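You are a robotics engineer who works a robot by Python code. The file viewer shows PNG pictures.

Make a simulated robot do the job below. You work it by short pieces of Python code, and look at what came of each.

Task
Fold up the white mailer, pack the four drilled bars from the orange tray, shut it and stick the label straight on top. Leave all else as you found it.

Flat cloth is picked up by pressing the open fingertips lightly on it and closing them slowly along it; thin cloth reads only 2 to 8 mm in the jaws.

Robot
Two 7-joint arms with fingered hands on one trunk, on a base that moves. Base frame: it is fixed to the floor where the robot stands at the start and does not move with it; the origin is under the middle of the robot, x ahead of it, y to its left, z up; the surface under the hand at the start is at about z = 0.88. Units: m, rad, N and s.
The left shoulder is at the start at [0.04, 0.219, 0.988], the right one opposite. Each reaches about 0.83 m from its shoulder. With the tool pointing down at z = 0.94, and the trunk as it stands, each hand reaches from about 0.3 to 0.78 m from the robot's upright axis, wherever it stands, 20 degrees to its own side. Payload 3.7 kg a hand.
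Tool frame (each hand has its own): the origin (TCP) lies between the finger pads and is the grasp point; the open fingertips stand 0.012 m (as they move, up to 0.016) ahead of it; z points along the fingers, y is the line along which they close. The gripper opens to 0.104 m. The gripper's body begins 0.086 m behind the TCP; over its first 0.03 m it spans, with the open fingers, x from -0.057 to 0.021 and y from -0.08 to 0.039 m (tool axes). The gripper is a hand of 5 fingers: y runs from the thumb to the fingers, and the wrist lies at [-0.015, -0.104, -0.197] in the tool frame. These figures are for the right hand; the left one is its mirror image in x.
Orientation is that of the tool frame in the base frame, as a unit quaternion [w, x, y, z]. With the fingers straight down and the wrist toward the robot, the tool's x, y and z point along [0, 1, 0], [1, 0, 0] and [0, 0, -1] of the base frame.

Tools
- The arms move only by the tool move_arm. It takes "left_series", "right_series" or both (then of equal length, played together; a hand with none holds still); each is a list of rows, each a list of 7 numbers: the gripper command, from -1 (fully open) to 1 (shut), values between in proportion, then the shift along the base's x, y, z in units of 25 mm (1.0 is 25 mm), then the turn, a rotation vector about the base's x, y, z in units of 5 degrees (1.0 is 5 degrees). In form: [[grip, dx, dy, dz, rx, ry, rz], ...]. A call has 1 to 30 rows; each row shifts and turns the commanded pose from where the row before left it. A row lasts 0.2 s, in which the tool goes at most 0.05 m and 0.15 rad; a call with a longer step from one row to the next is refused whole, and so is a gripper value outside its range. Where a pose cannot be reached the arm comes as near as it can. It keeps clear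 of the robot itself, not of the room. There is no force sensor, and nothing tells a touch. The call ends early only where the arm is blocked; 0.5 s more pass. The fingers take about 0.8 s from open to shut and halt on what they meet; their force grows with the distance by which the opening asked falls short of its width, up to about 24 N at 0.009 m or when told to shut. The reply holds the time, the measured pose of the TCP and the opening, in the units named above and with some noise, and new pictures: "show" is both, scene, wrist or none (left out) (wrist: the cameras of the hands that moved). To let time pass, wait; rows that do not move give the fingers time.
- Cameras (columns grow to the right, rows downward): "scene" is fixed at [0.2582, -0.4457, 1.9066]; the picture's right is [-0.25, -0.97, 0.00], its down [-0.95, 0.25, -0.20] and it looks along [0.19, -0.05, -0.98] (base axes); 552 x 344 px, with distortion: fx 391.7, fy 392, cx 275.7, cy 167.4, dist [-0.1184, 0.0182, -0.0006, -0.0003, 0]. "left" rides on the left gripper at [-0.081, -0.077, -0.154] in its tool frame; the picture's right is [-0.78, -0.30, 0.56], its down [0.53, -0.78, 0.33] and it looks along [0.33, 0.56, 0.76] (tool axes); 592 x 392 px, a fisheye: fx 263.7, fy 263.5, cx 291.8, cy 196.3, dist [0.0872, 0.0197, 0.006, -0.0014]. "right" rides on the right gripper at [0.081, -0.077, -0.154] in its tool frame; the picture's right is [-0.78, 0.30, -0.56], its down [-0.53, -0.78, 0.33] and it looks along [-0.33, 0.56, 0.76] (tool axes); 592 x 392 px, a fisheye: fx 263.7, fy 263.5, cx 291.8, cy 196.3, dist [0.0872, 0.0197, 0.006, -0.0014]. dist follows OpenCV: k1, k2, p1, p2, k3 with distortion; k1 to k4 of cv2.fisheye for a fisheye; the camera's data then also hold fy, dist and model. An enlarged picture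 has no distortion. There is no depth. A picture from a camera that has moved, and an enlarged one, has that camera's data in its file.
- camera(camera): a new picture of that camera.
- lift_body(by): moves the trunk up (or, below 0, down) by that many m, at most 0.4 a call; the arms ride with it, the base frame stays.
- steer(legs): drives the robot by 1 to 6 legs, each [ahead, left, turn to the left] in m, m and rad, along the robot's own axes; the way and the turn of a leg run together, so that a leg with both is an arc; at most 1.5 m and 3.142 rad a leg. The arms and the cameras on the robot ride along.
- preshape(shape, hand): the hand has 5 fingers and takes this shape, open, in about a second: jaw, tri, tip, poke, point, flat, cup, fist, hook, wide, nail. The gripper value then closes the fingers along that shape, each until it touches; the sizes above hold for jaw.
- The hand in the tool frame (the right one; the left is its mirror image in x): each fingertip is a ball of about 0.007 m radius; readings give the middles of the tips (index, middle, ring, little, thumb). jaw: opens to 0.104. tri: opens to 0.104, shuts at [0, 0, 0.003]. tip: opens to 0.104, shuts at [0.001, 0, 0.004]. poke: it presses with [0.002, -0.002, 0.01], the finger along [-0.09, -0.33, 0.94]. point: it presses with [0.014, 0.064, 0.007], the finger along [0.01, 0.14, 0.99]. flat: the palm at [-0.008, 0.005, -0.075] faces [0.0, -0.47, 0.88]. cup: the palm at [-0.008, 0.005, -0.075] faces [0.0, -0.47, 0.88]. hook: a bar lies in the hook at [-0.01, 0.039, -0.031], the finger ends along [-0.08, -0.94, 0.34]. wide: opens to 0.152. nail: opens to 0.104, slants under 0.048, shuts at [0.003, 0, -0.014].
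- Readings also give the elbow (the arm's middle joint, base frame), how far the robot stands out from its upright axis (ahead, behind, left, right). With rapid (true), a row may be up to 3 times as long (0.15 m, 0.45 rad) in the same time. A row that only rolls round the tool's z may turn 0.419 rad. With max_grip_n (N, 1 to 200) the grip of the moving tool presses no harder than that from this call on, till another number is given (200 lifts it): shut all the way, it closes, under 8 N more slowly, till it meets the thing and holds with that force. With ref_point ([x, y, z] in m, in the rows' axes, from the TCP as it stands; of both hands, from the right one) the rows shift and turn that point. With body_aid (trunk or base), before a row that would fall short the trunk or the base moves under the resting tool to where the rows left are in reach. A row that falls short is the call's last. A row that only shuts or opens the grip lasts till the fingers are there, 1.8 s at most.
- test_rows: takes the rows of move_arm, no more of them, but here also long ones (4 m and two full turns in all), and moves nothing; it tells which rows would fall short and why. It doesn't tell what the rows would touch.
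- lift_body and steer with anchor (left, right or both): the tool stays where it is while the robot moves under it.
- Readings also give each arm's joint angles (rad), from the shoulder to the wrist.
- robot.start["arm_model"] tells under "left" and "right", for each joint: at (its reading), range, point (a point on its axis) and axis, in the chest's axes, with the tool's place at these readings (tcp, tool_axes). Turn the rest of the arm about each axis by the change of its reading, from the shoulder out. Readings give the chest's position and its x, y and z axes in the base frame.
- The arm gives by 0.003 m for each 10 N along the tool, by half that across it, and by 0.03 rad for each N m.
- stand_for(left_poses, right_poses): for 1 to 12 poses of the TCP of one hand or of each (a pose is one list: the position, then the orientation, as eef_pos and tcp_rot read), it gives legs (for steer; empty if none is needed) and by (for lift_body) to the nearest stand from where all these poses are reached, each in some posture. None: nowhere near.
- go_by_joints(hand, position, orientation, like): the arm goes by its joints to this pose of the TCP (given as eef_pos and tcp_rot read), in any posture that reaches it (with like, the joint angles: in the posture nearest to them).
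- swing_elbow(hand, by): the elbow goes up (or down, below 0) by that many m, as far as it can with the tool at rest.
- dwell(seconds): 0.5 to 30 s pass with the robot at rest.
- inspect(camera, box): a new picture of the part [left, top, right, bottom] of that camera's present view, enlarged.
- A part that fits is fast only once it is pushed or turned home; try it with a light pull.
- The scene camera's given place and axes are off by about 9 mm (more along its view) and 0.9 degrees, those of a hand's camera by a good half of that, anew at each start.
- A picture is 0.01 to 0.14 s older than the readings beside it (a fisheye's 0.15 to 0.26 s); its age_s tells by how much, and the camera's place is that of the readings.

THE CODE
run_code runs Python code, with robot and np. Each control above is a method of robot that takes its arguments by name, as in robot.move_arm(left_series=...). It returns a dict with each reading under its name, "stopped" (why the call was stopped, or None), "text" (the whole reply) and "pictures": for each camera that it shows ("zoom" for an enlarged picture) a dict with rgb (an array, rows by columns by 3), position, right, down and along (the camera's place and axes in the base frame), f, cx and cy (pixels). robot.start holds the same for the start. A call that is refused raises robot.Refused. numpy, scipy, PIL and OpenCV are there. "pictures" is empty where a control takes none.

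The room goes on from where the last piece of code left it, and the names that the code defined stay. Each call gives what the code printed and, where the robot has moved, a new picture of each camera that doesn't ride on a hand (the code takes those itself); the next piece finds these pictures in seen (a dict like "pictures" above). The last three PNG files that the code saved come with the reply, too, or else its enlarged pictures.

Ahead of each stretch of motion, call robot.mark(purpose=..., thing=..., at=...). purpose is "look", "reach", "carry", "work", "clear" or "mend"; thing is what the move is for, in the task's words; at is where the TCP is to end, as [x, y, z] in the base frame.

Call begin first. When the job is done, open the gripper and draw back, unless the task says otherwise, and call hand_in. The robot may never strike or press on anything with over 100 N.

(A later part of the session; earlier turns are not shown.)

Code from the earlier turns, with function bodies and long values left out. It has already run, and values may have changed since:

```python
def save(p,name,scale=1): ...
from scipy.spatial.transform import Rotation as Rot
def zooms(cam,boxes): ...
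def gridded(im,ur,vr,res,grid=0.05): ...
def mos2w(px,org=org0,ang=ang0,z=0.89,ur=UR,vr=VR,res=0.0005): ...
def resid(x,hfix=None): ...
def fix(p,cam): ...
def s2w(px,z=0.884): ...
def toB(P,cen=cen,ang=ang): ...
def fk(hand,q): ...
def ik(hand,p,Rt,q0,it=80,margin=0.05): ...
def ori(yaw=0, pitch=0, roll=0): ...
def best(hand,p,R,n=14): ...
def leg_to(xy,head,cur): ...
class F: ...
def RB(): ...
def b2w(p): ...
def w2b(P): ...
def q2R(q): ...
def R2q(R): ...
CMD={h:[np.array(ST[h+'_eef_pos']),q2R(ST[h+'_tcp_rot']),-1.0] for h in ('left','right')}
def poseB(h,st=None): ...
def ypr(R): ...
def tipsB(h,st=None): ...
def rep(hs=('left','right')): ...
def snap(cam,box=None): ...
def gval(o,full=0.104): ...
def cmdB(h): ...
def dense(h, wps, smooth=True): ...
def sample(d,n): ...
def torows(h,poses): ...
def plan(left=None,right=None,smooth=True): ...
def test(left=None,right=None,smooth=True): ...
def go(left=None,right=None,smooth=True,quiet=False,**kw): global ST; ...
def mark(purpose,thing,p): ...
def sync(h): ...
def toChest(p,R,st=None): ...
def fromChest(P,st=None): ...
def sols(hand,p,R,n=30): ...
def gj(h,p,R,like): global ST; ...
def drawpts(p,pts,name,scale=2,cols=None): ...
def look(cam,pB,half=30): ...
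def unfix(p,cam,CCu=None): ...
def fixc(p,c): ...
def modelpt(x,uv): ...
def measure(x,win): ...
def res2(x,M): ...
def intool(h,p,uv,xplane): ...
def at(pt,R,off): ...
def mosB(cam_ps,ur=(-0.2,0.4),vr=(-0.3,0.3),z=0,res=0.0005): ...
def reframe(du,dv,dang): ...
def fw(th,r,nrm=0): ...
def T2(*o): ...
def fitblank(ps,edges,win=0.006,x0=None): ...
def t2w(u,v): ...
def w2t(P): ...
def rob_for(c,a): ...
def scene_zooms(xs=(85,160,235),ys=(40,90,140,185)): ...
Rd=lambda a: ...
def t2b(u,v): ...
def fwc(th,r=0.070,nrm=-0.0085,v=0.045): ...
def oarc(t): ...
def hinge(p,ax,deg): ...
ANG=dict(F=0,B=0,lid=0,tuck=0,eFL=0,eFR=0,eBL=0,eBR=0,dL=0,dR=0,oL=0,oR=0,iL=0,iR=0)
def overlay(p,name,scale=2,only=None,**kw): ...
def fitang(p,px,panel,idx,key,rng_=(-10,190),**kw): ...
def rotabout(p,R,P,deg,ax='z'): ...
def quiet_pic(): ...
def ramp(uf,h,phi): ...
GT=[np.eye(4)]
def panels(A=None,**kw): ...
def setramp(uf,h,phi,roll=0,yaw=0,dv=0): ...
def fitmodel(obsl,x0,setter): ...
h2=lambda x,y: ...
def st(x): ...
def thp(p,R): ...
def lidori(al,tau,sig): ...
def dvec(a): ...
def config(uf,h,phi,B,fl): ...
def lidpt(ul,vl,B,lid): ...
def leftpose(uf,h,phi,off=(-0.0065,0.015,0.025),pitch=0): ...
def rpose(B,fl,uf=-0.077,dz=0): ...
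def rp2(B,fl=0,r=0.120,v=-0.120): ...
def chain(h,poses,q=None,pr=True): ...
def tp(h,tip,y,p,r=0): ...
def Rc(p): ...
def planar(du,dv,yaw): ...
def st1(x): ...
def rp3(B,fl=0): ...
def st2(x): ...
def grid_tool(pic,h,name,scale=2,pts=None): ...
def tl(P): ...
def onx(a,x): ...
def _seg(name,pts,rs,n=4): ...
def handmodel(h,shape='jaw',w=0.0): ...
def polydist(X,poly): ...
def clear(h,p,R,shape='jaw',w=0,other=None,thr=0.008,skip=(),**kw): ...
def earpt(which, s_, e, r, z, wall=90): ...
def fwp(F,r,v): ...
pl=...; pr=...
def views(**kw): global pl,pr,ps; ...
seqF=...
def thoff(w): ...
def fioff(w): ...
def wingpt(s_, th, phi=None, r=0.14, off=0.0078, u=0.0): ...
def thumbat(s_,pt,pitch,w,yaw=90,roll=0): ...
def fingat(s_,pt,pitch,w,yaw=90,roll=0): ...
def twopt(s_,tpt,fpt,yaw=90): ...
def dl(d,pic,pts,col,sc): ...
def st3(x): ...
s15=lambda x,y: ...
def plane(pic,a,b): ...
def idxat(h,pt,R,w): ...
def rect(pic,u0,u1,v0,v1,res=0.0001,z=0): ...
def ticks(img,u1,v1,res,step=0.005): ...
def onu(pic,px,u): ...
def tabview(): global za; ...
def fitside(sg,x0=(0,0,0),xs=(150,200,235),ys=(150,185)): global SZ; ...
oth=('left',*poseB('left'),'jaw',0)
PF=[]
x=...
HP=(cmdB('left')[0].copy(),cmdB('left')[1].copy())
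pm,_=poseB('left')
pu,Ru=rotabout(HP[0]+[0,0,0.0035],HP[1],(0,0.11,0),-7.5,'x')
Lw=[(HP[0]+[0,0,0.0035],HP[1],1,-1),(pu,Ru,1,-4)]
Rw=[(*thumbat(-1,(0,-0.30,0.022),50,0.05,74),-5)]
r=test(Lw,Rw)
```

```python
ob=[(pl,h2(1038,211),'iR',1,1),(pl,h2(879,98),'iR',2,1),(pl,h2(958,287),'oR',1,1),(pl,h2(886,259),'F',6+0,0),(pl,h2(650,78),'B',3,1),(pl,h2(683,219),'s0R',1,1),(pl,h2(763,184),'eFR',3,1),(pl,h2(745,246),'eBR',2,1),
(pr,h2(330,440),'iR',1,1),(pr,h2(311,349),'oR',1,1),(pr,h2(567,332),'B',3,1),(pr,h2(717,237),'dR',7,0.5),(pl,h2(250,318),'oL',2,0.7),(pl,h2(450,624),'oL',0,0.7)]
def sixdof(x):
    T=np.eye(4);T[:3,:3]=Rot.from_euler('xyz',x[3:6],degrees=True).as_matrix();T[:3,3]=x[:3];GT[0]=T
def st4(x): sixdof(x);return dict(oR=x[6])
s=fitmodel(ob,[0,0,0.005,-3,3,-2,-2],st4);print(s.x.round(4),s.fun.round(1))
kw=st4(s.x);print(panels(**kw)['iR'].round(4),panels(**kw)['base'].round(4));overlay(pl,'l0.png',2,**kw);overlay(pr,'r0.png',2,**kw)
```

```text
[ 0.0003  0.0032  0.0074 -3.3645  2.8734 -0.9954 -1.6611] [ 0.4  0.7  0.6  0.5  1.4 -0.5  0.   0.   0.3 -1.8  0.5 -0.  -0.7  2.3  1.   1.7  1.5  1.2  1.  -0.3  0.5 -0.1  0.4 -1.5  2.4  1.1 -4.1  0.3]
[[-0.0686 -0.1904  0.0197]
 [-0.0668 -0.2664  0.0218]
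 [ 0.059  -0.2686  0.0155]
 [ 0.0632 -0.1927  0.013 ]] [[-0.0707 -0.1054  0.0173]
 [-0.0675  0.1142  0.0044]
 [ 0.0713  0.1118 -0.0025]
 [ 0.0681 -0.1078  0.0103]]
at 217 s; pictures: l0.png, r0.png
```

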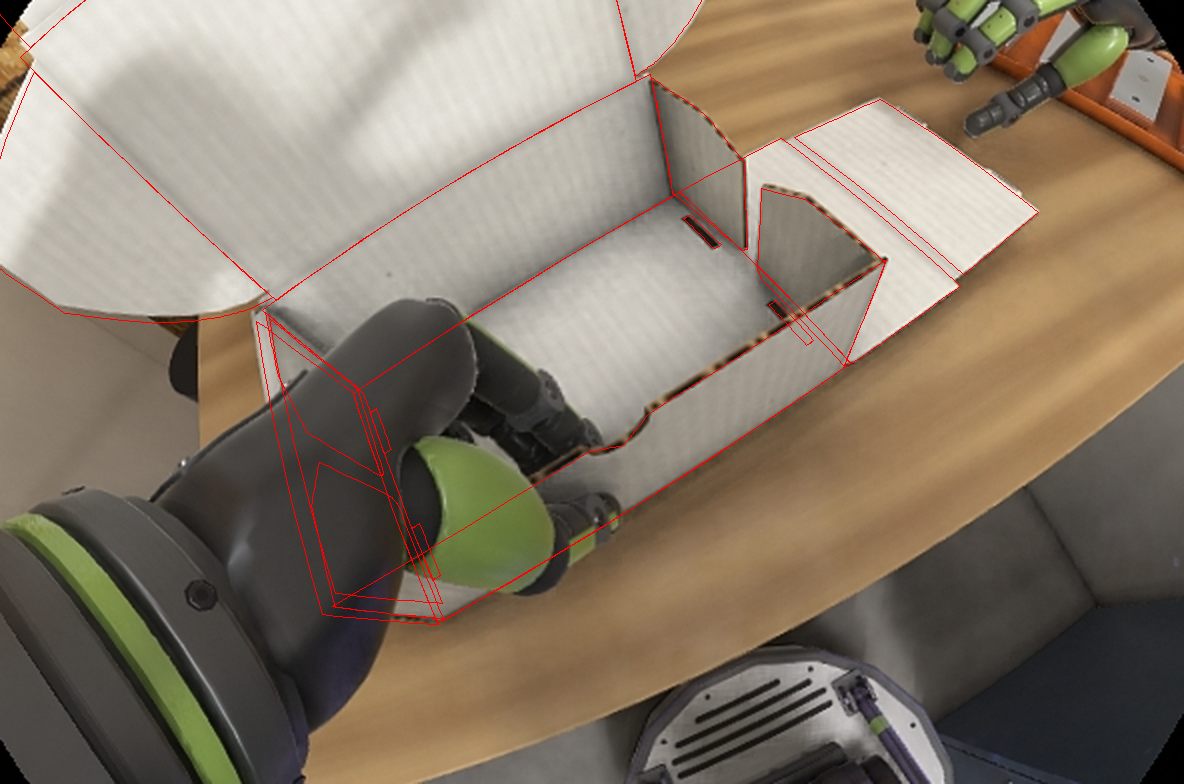

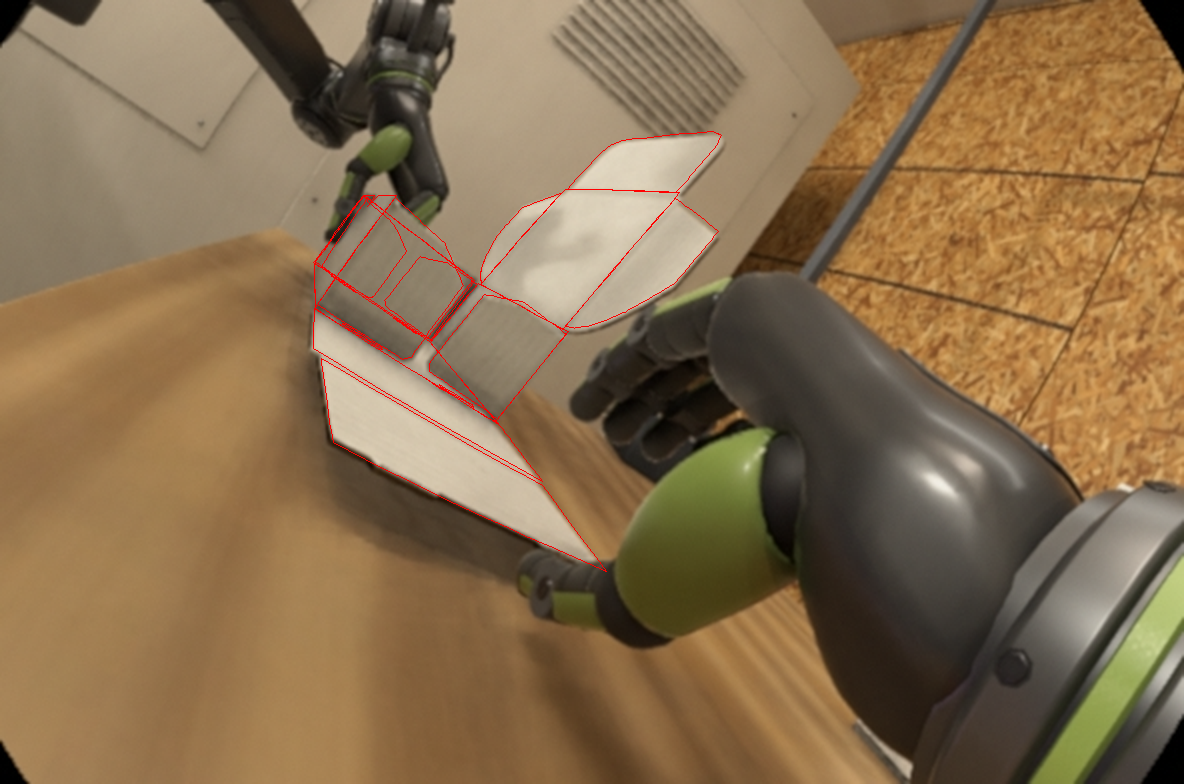

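```python
pu2,Ru2=rotabout(pu+[0,0,0.005],Ru,(0,0.11,0),-4.5,'x')
mark('work','white mailer',pu2)
go([(pu2,Ru2,1,-3)],[(*thumbat(-1,(0,-0.292,0.017),52,0.04,74),-3)],show='none')
pl=snap('left');pr=snap('right')
sixdof([0.0003,0.003,0.018,-7.5,4,-1]);overlay(pl,'l0.png',2,oR=-1.7);overlay(pr,'r0.png',2,oR=-1.7);print(panels(oR=-1.7)['iR'].round(4))
```

```text
3 rows, t 218.5
left tcpB [-0.067   0.0311  0.058 ] ypr [ -8.2  -8.2 -27.7] err [ 0.0006 -0.0003 -0.0011] gap 0.0 q [ 1.21  0.81 -1.11  2.27  1.08 -1.33  1.49] elb [-0.16  0.43  0.15]
   index [-0.0619  0.024   0.0568] mid [-0.061   0.0381  0.0498] thumb [-0.0733  0.0322  0.0565]
right tcpB [ 0.0043 -0.2747  0.0411] ypr [74.3 52.2  0.3] err [0.0002 0.003  0.0002] gap 0.0388 q [ 0.78  0.86 -0.64  1.12  2.57 -1.4  -1.54] elb [-0.33 -0.44  0.09]
   index [ 0.0039 -0.2535  0.0603] mid [ 0.0209 -0.2583  0.0596] thumb [ 0.0003 -0.2889  0.0184]
[[-0.0673 -0.1895  0.0455]
 [-0.0651 -0.2651  0.0529]
 [ 0.0606 -0.2673  0.0442]
 [ 0.0644 -0.1918  0.0363]]
at 218 s; pictures: scene, l0.png, r0.png
```

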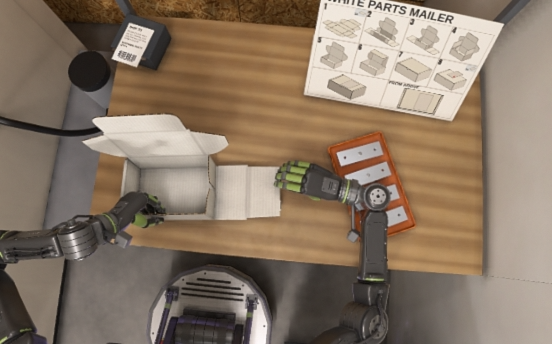

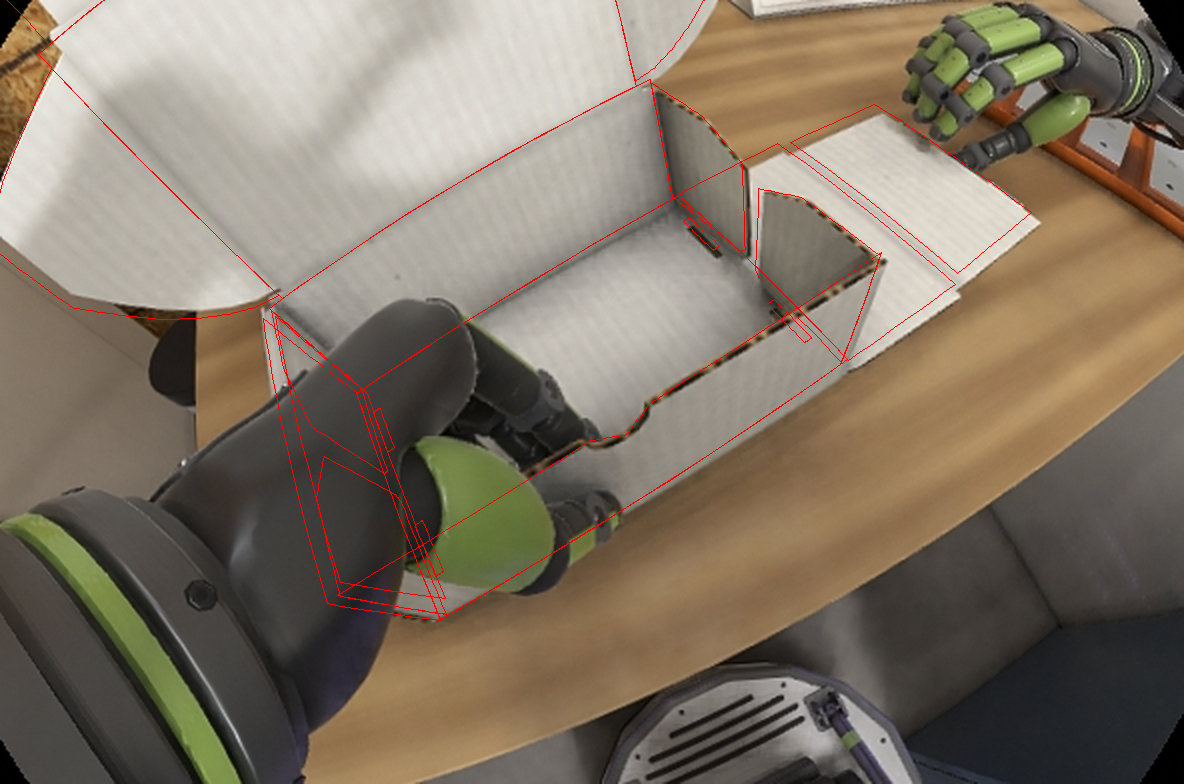

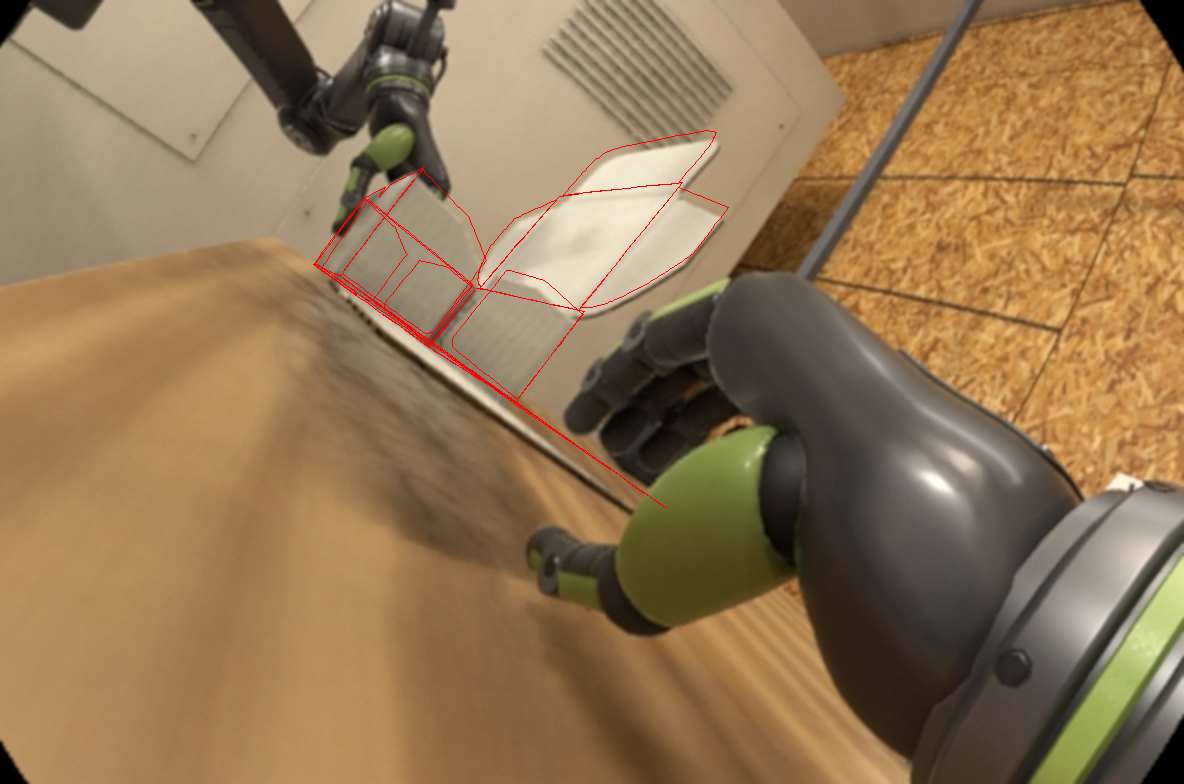

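```python
Rw=[(*thumbat(-1,(0,-0.247,0.023),54,0.03,75),-3),(*thumbat(-1,(0,-0.249,0.026),52,0.022,75),-5),(None,None,None,-1)]
Lw=[(None,None,1,-3),(HP[0]+[0,0,0.004],HP[1],1,-4),(HP[0]-[0,0,0.001],HP[1],1,-2)]
r=test(Lw,Rw)
if 'every row' in r['text']:
    mark('work','right wing of the white mailer',Rw[1][0])
    go(Lw,Rw,show='none')
    planar(0,0,-1);views(oR=14)
```

```text
9 rows: every row is in reach
left fingertips at the last pose, as now bent (base frame): [[0.395, -0.215, 0.91], [0.399, -0.199, 0.907], [0.403, -0.183, 0.908], [0.412, -0.168, 0.913], [0.385, -0.205, 0.913]]
right fingertips at the last pose, as now bent (base frame): [[0.408, -0.456, 0.944], [0.424, -0.463, 0.944], [0.437, -0.473, 0.947], [0.446, -0.487, 0.956], [0.398, -0.489, 0.902]]
9 rows, t 220.7
left tcpB [-0.0669  0.0206  0.0361] ypr [ -7.5  -9.6 -16.1] err [ 0.0007 -0.0009  0.0041] gap 0.0 q [ 1.28  0.65 -1.22  2.2   1.03 -1.53  1.51] elb [-0.13  0.39  0.16]
   index [-0.0617  0.0128  0.0332] mid [-0.06    0.0291  0.0287] thumb [-0.0739  0.0213  0.0355]
right tcpB [ 0.0029 -0.2386  0.0428] ypr [75.  51.9  0.1] err [ 0.0005  0.0014 -0.    ] gap 0.0232 q [ 0.72  0.81 -0.55  1.25  2.48 -1.33 -1.47] elb [-0.33 -0.44  0.06]
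   index [ 0.0006 -0.2237  0.0541] mid [ 0.0176 -0.227   0.0548] thumb [ 0.0004 -0.2491  0.0246]
at 221 s; pictures: scene, l0.png, r0.png, s0.png
```

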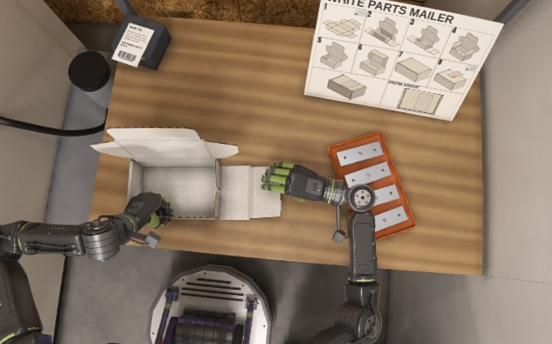

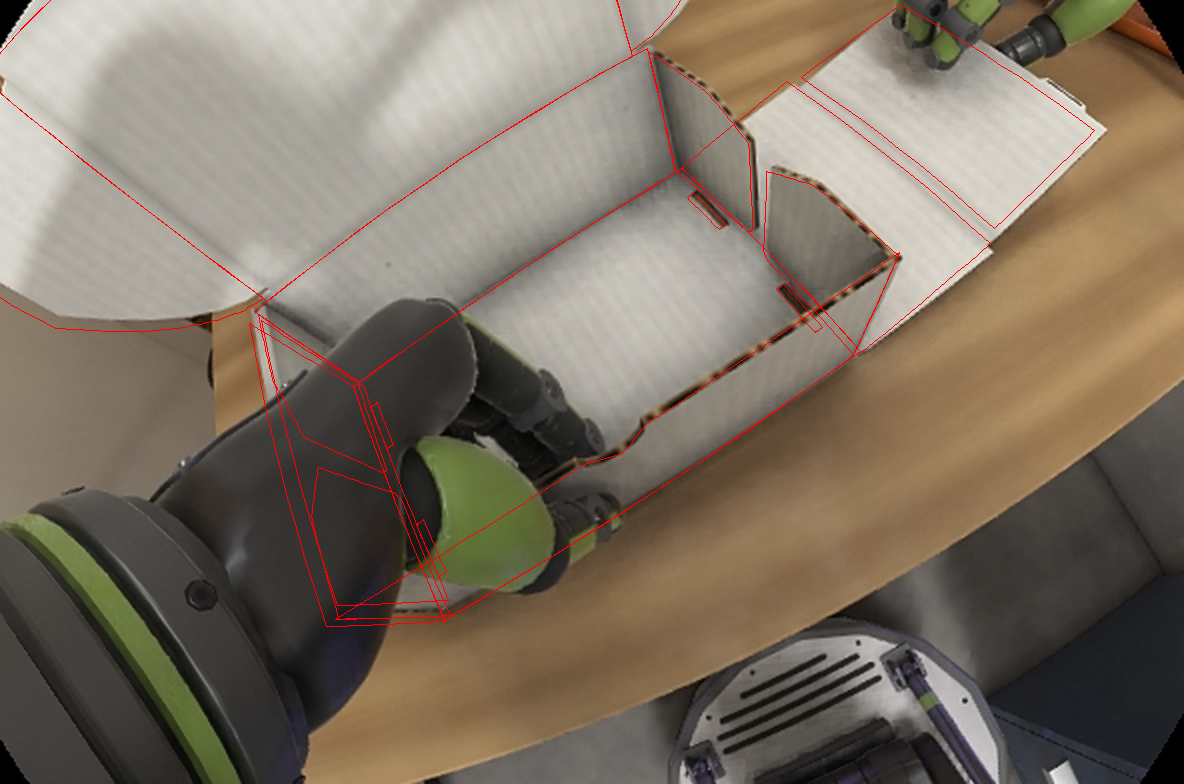

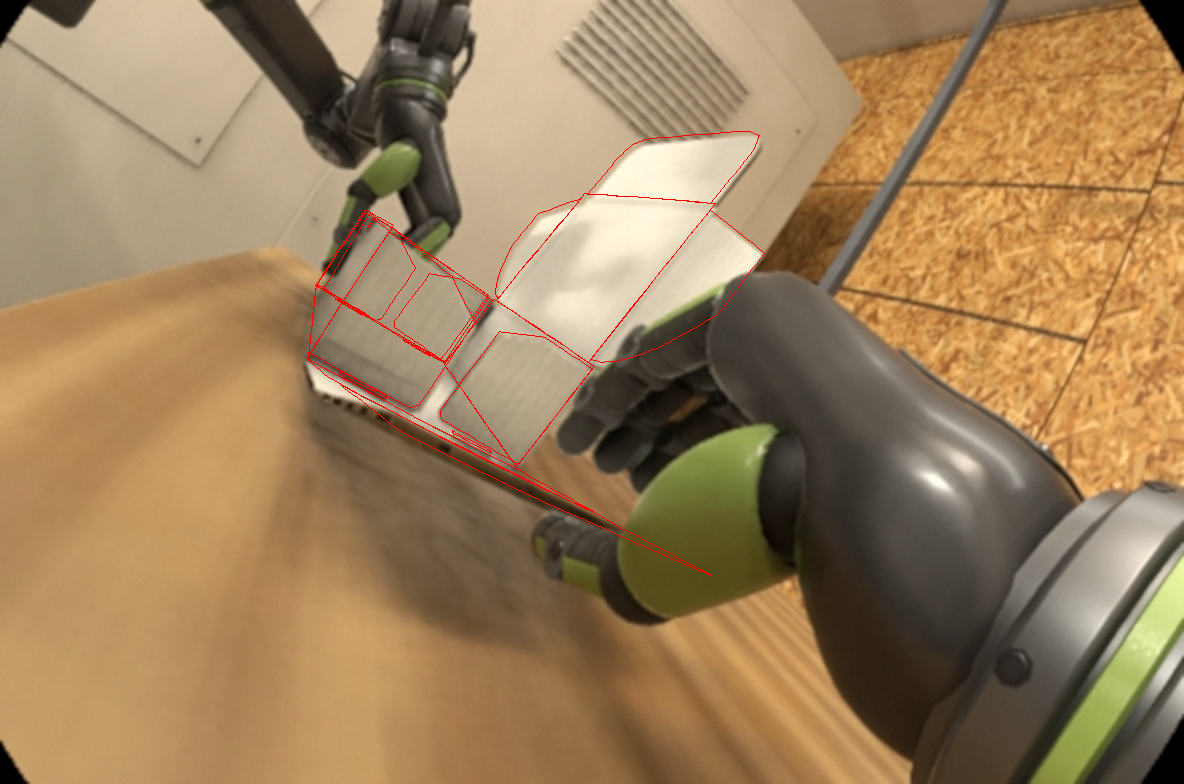

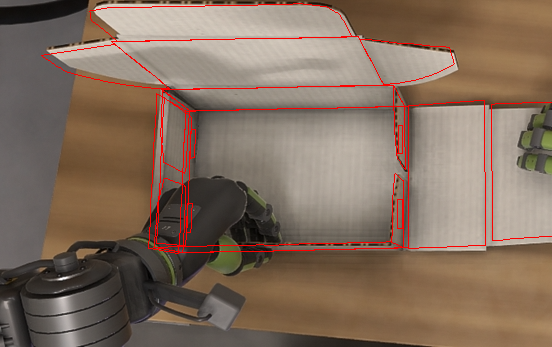

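```python
ob=[(pl,h2(900,258),'F',6,1),(pl,h2(651,46),'B',3,1),(pl,h2(264,294),'B',2,1),(pl,h2(445,609),'oL',0,0.7),(pl,h2(992,252),'oR',1,1),(pl,h2(1106,130),'iR',1,0.5),(pl,h2(772,168),'eFR',3,0.7)]
print(panels()['F'].round(3))
def st5(x): planar(*x[:3]);return dict(oR=x[3],iR=x[4])
s=fitmodel(ob,[0,0,-1.8,12,3],st5);print(s.x.round(4),s.fun.round(1))
if np.abs(s.fun).max()<4:
    reframe(*s.x[:3]);GT[0]=np.eye(4)
    oth=('left',*poseB('left'),'jaw',0)
    Rw=[]
    for th,phi,r_,pt,w,yw in [(35,0,.056,42,.018,79),(62,0,.056,26,.016,85),(88,0,.055,12,.022,90)]:
        wp=thumbat(-1,wingpt(-1,th,phi,r_,u=-0.003),pt,w,yw);Rw.append((*wp,0.028))
    for th,phi,r_,pt,w in [(91,12,.054,9,.04),(91,38,.053,6,.044),(91,68,.052,8,.042),(91,98,.05,14,.036)]:
        wp=thumbat(-1,wingpt(-1,th,phi,r_,u=-0.003),pt,w);Rw.append((*wp,0.02))
        print(th,phi,wp[0].round(3),clear('right',wp[0],wp[1],'jaw',w,other=oth,oR=th,iR=phi))
    r=test(None,Rw)
    if 'every row' in r['text']:
        mark('work','right wing of the white mailer',Rw[-1][0])
        go(None,Rw,show='none')
        views(oR=91,iR=98)
```

```text
[[-0.071 -0.104  0.   ]
 [-0.068  0.107  0.   ]
 [-0.068  0.107  0.078]
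 [-0.069  0.012  0.078]
 [-0.069  0.001  0.068]
 [-0.07  -0.009  0.078]
 [-0.071 -0.104  0.078]]
[ 0.0029 -0.0019 -2.8359 11.4899  9.6325] [-0.2 -2.   2.5 -0.8 -2.1  1.7 -2.1 -0.1  0.5  0.3  0.4  0.2 -0.4  0.6]
91 12 [-0.003 -0.076  0.146] thumb/iR:-0(z139) | other index-palm 66
91 38 [-0.003 -0.049  0.136] thumb/iR:-0(z130) | other index-palm 37
91 68 [-0.003 -0.031  0.116] thumb/iR:-1(z109) | other index-palm 16
91 98 [-0.003 -0.028  0.091] thumb/iR:-1(z82) | other index-palm 12
13 rows: every row is in reach
right fingertips at the last pose, as now bent (base frame): [[0.445, -0.251, 0.974], [0.461, -0.254, 0.974], [0.476, -0.26, 0.978], [0.491, -0.265, 0.99], [0.441, -0.289, 0.965]]
13 rows, t 223.8
right tcpB [-0.0042 -0.0258  0.0931] ypr [90.2 14.1  0.1] err [-0.0012  0.0023  0.0023] gap 0.0331 q [ 1.29  0.48 -1.03  1.52  1.87 -1.27 -0.72] elb [-0.19 -0.36  0.15]
   index [-0.0106 -0.0043  0.0953] mid [ 0.0071 -0.003   0.095 ] thumb [-0.0056 -0.0433  0.0875]
at 224 s; pictures: scene, l0.png, r0.png, s0.png
```

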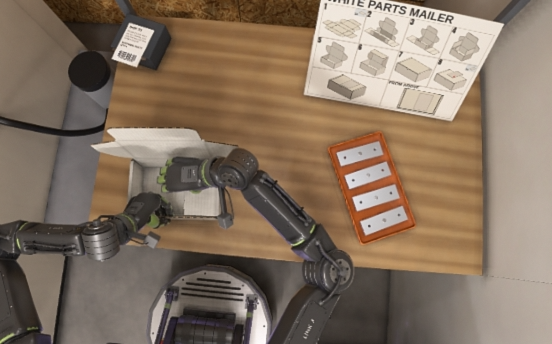

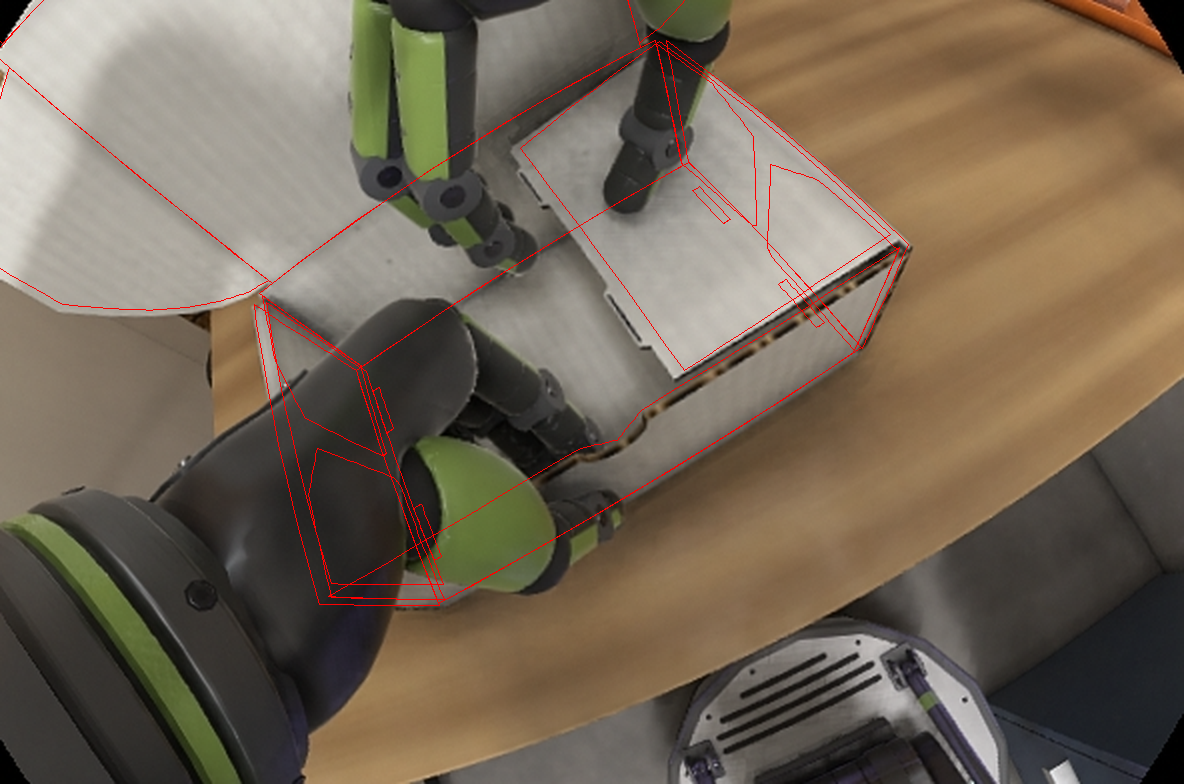

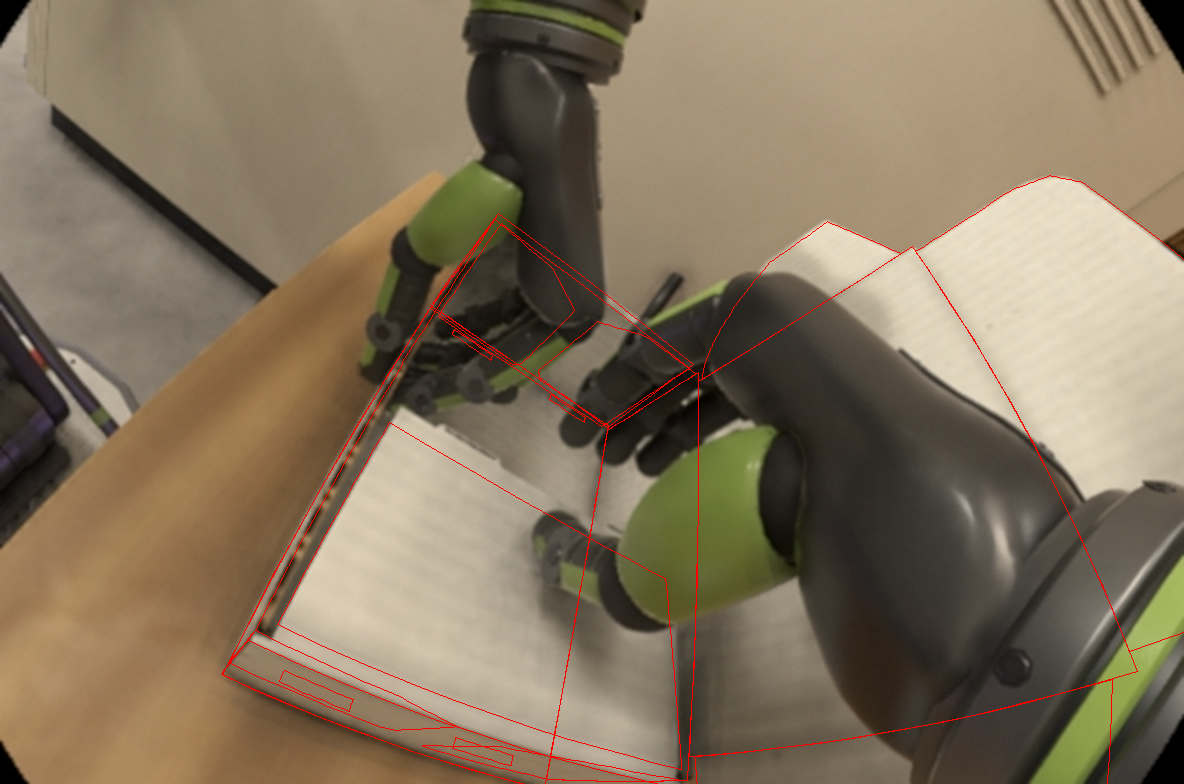

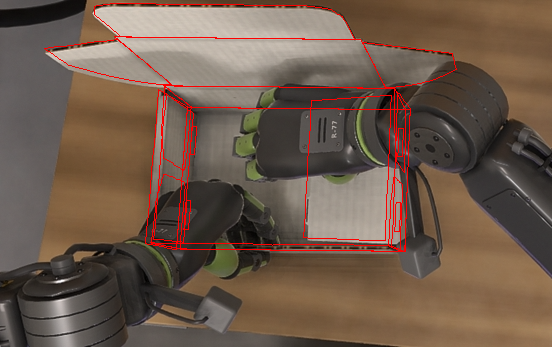

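```python
U=-0.006
Rw=[(*thumbat(-1,wingpt(-1,90,98,.052,u=U),18,0.006),-2)]
for th,phi,r_,pt,w,k in [(76,88,.05,24,.004,'t'),(60,70,.06,36,.004,'f'),(49,54,.05,45,.02,'f'),(50,56,.05,47,.057,'f')]:
    wp=(thumbat if k=='t' else fingat)(-1,wingpt(-1,th,phi,r_,u=U),pt,w,88);Rw.append((*wp,0.028))
Rw+=[(*fingat(-1,wingpt(-1,64,78,.05,u=U),50,0.058),0.025)]
for th,phi,rt,rf in [(79,80,.06,.05),(89,86,.058,.05),(89,110,.055,.052),(89,134,.046,.054)]:
    p_,R_,w,pt=twopt(-1,wingpt(-1,th,None,rt,u=U),wingpt(-1,th,phi,rf,u=U));Rw.append((p_,R_,gval(w+0.001),0.018))
r=test(None,Rw)
if 'every row' in r['text']:
    mark('work','right wing of the white mailer',Rw[-1][0])
    go(None,Rw,show='none');print(w)
    views(oR=89,iR=134)
```

```text
18 rows: every row is in reach
right fingertips at the last pose, as now bent (base frame): [[0.428, -0.302, 0.931], [0.444, -0.306, 0.93], [0.459, -0.311, 0.934], [0.475, -0.314, 0.947], [0.42, -0.353, 0.928]]
18 rows, t 228.2
right tcpB [-0.0046 -0.0883  0.0536] ypr [89.9  3.6  0.1] err [0.0014 0.0008 0.0035] gap 0.0428 q [ 1.3   0.58 -1.1   1.54  1.81 -1.36 -0.75] elb [-0.2  -0.39  0.16]
   index [-0.0109 -0.061   0.0514] mid [ 0.0063 -0.0591  0.0512] thumb [-0.0046 -0.1154  0.049 ]
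0.043574836892991756
at 228 s; pictures: scene, l0.png, r0.png, s0.png
```

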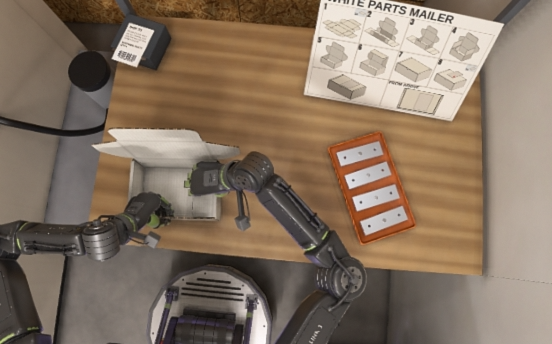

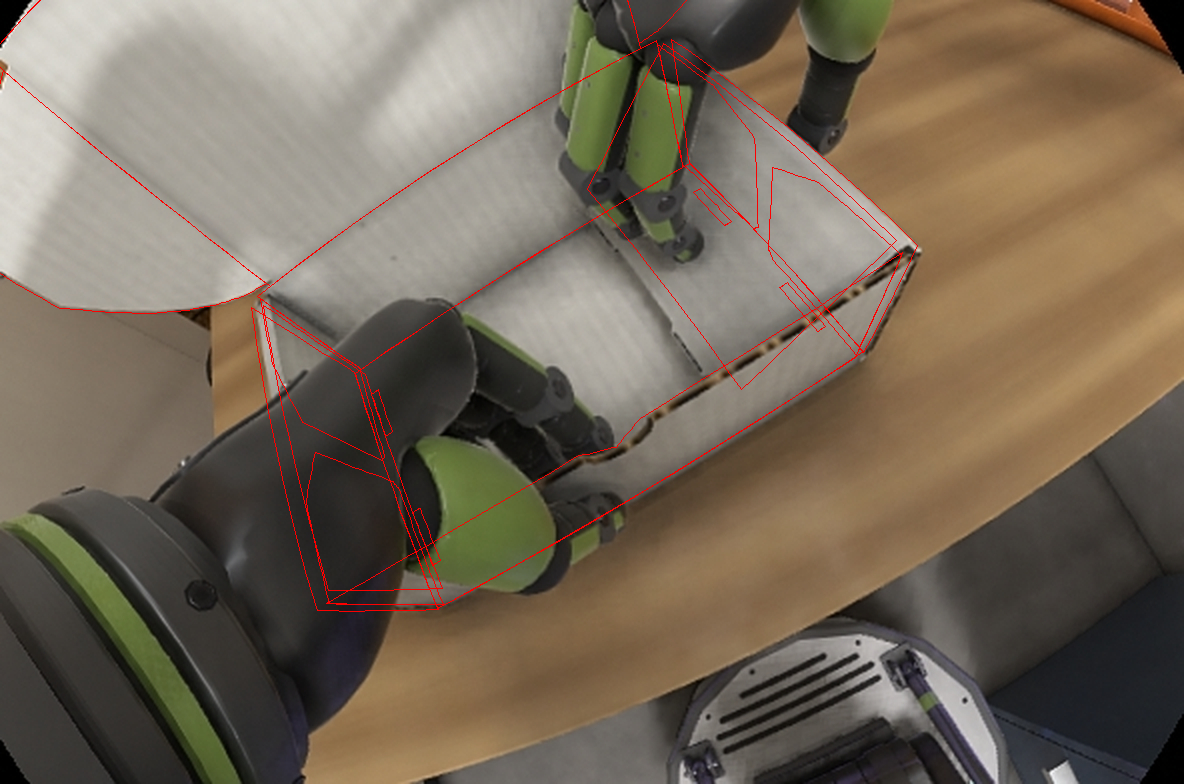

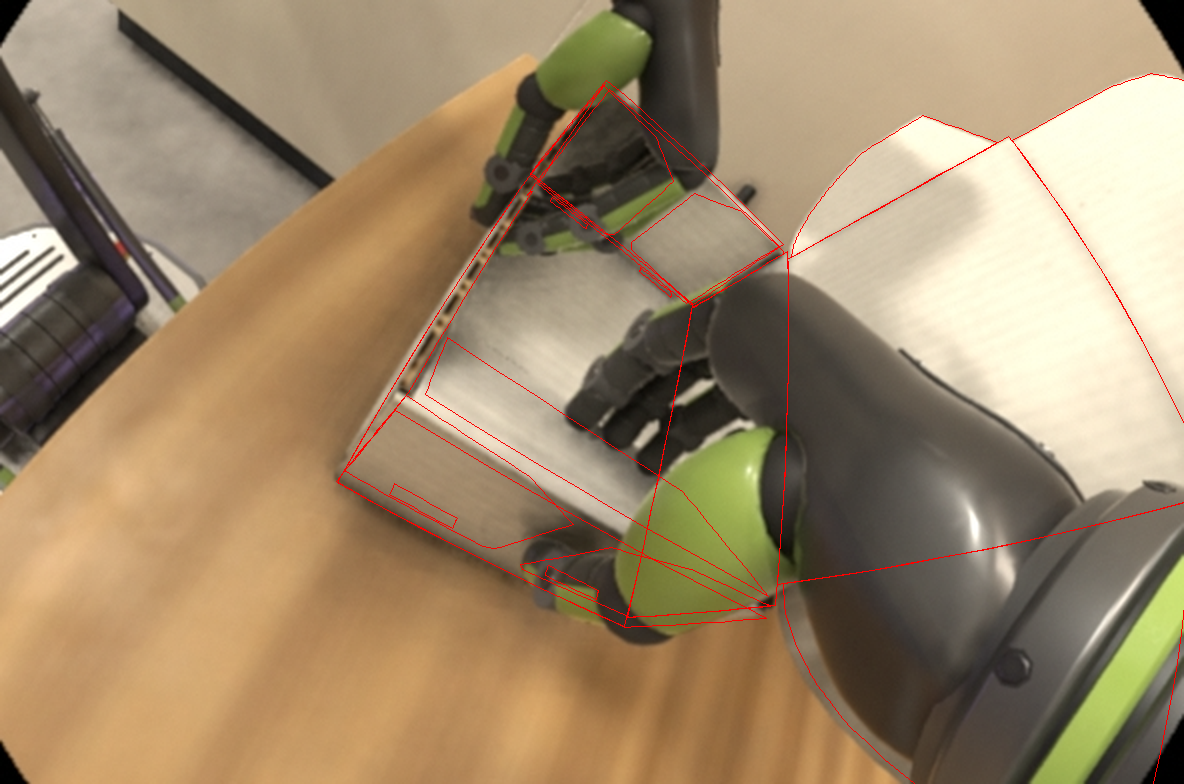

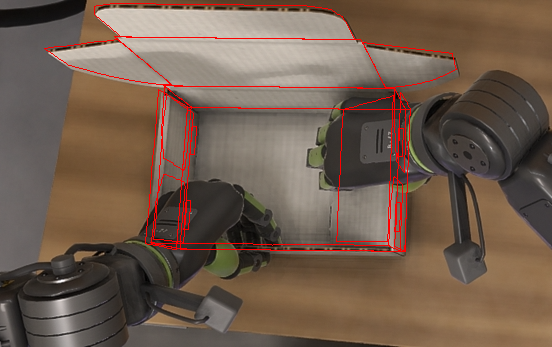

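```python
Rw=[]
for th,phi,rt,rf in [(88,148,.028,.06),(88,160,.02,.06)]:
    p_,R_,w,pt=twopt(-1,wingpt(-1,th,None,rt,u=U),wingpt(-1,th,phi,rf,u=U));Rw.append((p_-[0,0,0.001],R_,gval(w+0.002),-2));print(p_,pt,w)
Rw+=[((U,-0.1055,0.0215),ori(90,3),gval(0.012),-2),(None,None,1,-1),(None,None,1,-2),((U,-0.1055,0.0165),None,1,-2)]
r=test(None,Rw)
def tabviewR():
    z=look('right',(-0.064,-0.103,0.077),22);save(z,'a.png',1.5)
    z=look('left',(-0.066,-0.103,0.077),18);save(z,'b.png',1.5)
    z=look('left',(-0.01,-0.1,0.005),35);save(z,'c.png',1.5)
if 'every row' in r['text']:
    mark('work','right inner wall of the white mailer',Rw[2][0])
    go(None,Rw,show='none');tabviewR()
```

```text
[-0.006  -0.0923  0.0335] 7.588481059030005 0.038191582559433605
[-0.006  -0.0973  0.0255] 9.368445311337775 0.027898725389279733
11 rows: every row is in reach
right fingertips at the last pose, as now bent (base frame): [[0.424, -0.316, 0.897], [0.44, -0.319, 0.897], [0.455, -0.328, 0.899], [0.471, -0.33, 0.913], [0.415, -0.371, 0.895]]
11 rows, t 231.1
right tcpB [-0.0066 -0.0975  0.0274] ypr [90.3  4.  -0.5] err [-0.0006  0.008   0.0109] gap 0.0251 q [ 1.24  0.6  -1.09  1.54  1.79 -1.34 -0.82] elb [-0.21 -0.4   0.14]
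   index [-0.0121 -0.0781  0.0256] mid [ 0.0053 -0.0781  0.0267] thumb [-0.0062 -0.1121  0.0252]
at 231 s; pictures: scene, a.png, b.png, c.png
```

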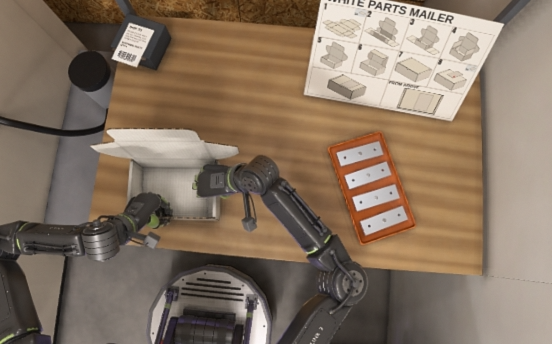

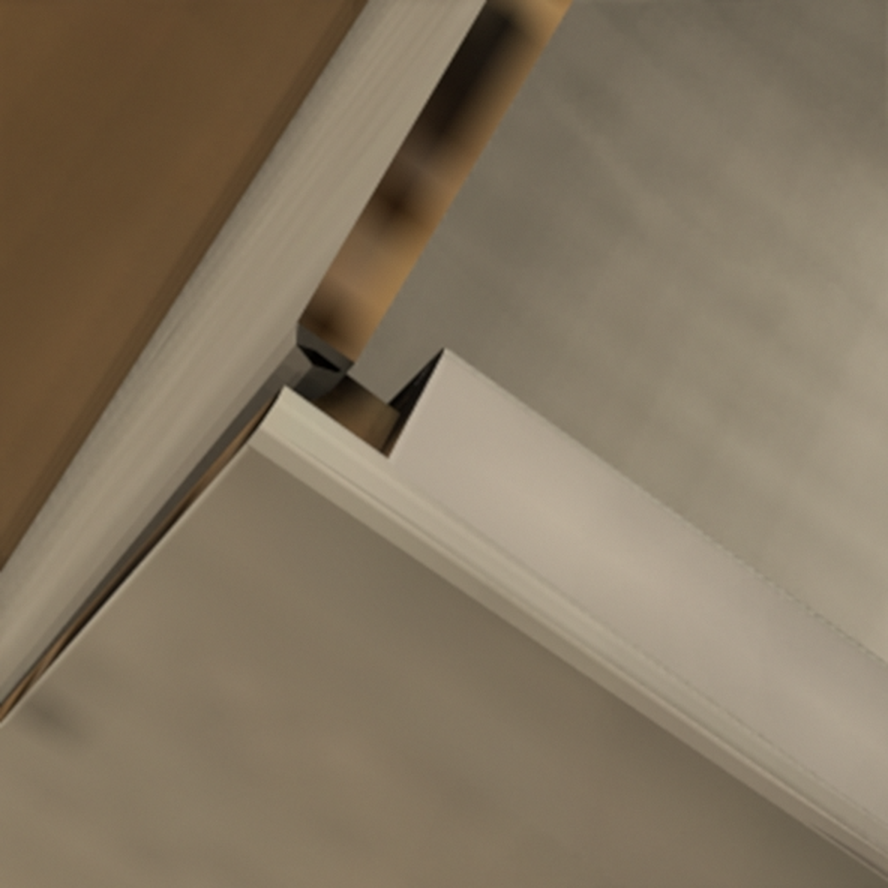

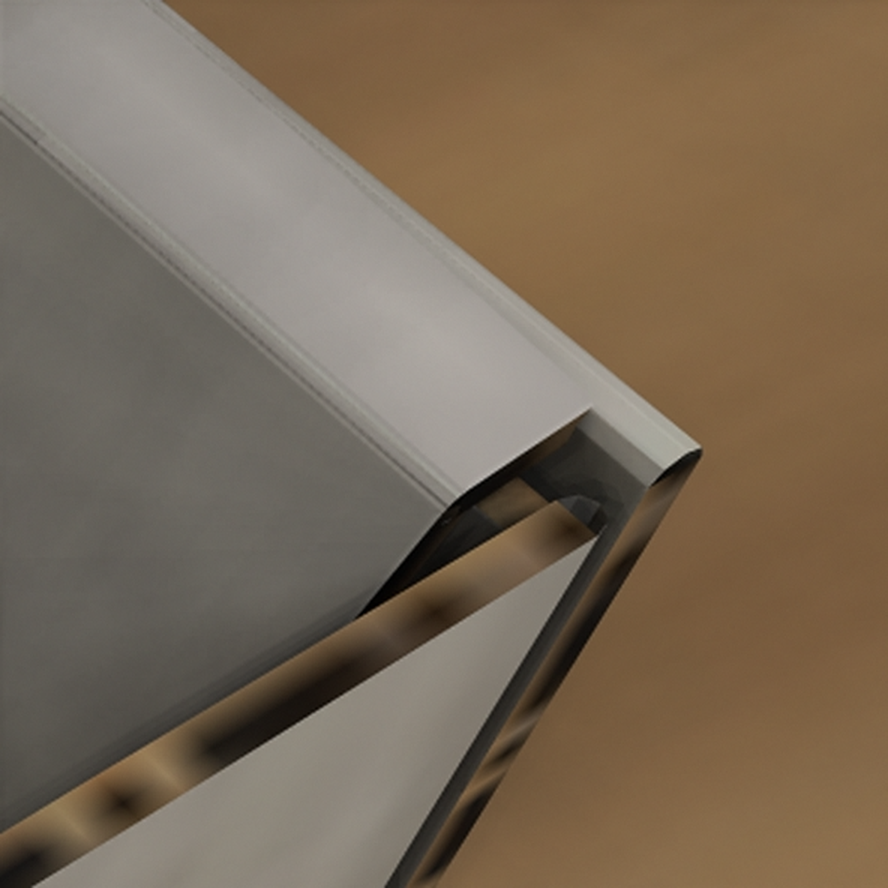

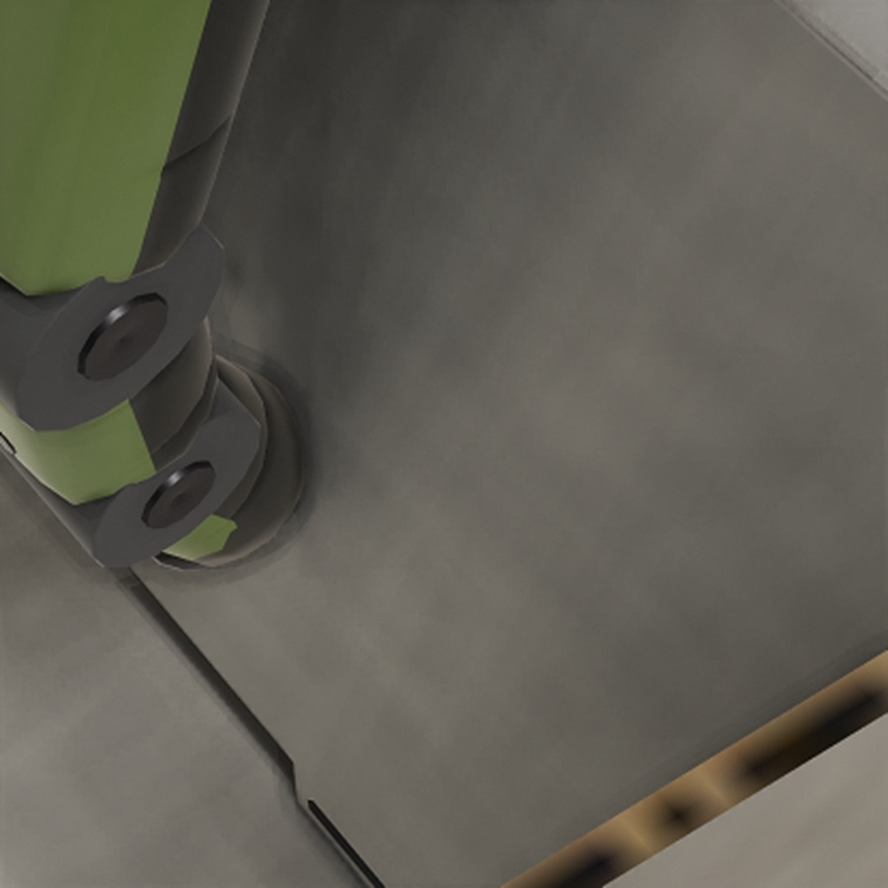

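```python
Rw=[((U,-0.099,0.029),None,1,-2),((U,-0.105,0.0295),None,1,-3),(None,None,1,-2)]
mark('work','right inner wall of the white mailer',Rw[1][0])
go(None,Rw,show='none');rep(('left',));tabviewR()
```

```text
7 rows, t 233.0
right tcpB [-0.0079 -0.1036  0.0289] ypr [90.3  3.3  0.2] err [-0.0019  0.0014 -0.0006] gap 0.0196 q [ 1.25  0.6  -1.09  1.54  1.79 -1.35 -0.8 ] elb [-0.21 -0.4   0.15]
   index [-0.0123 -0.0875  0.0254] mid [ 0.0022 -0.087   0.0277] thumb [-0.008  -0.1161  0.0275]
left tcpB [-0.0708  0.0201  0.0351] ypr [ -4.8  -9.6 -16.3] err [0.0008 0.0003 0.0031] gap 0.0003 q [ 1.3   0.66 -1.24  2.2   1.04 -1.52  1.52] elb [-0.15  0.38  0.16]
   index [-0.0661  0.0132  0.0322] mid [-0.0662  0.0287  0.0282] thumb [-0.0773  0.0203  0.0342]
at 234 s; pictures: scene, a.png, b.png, c.png
```

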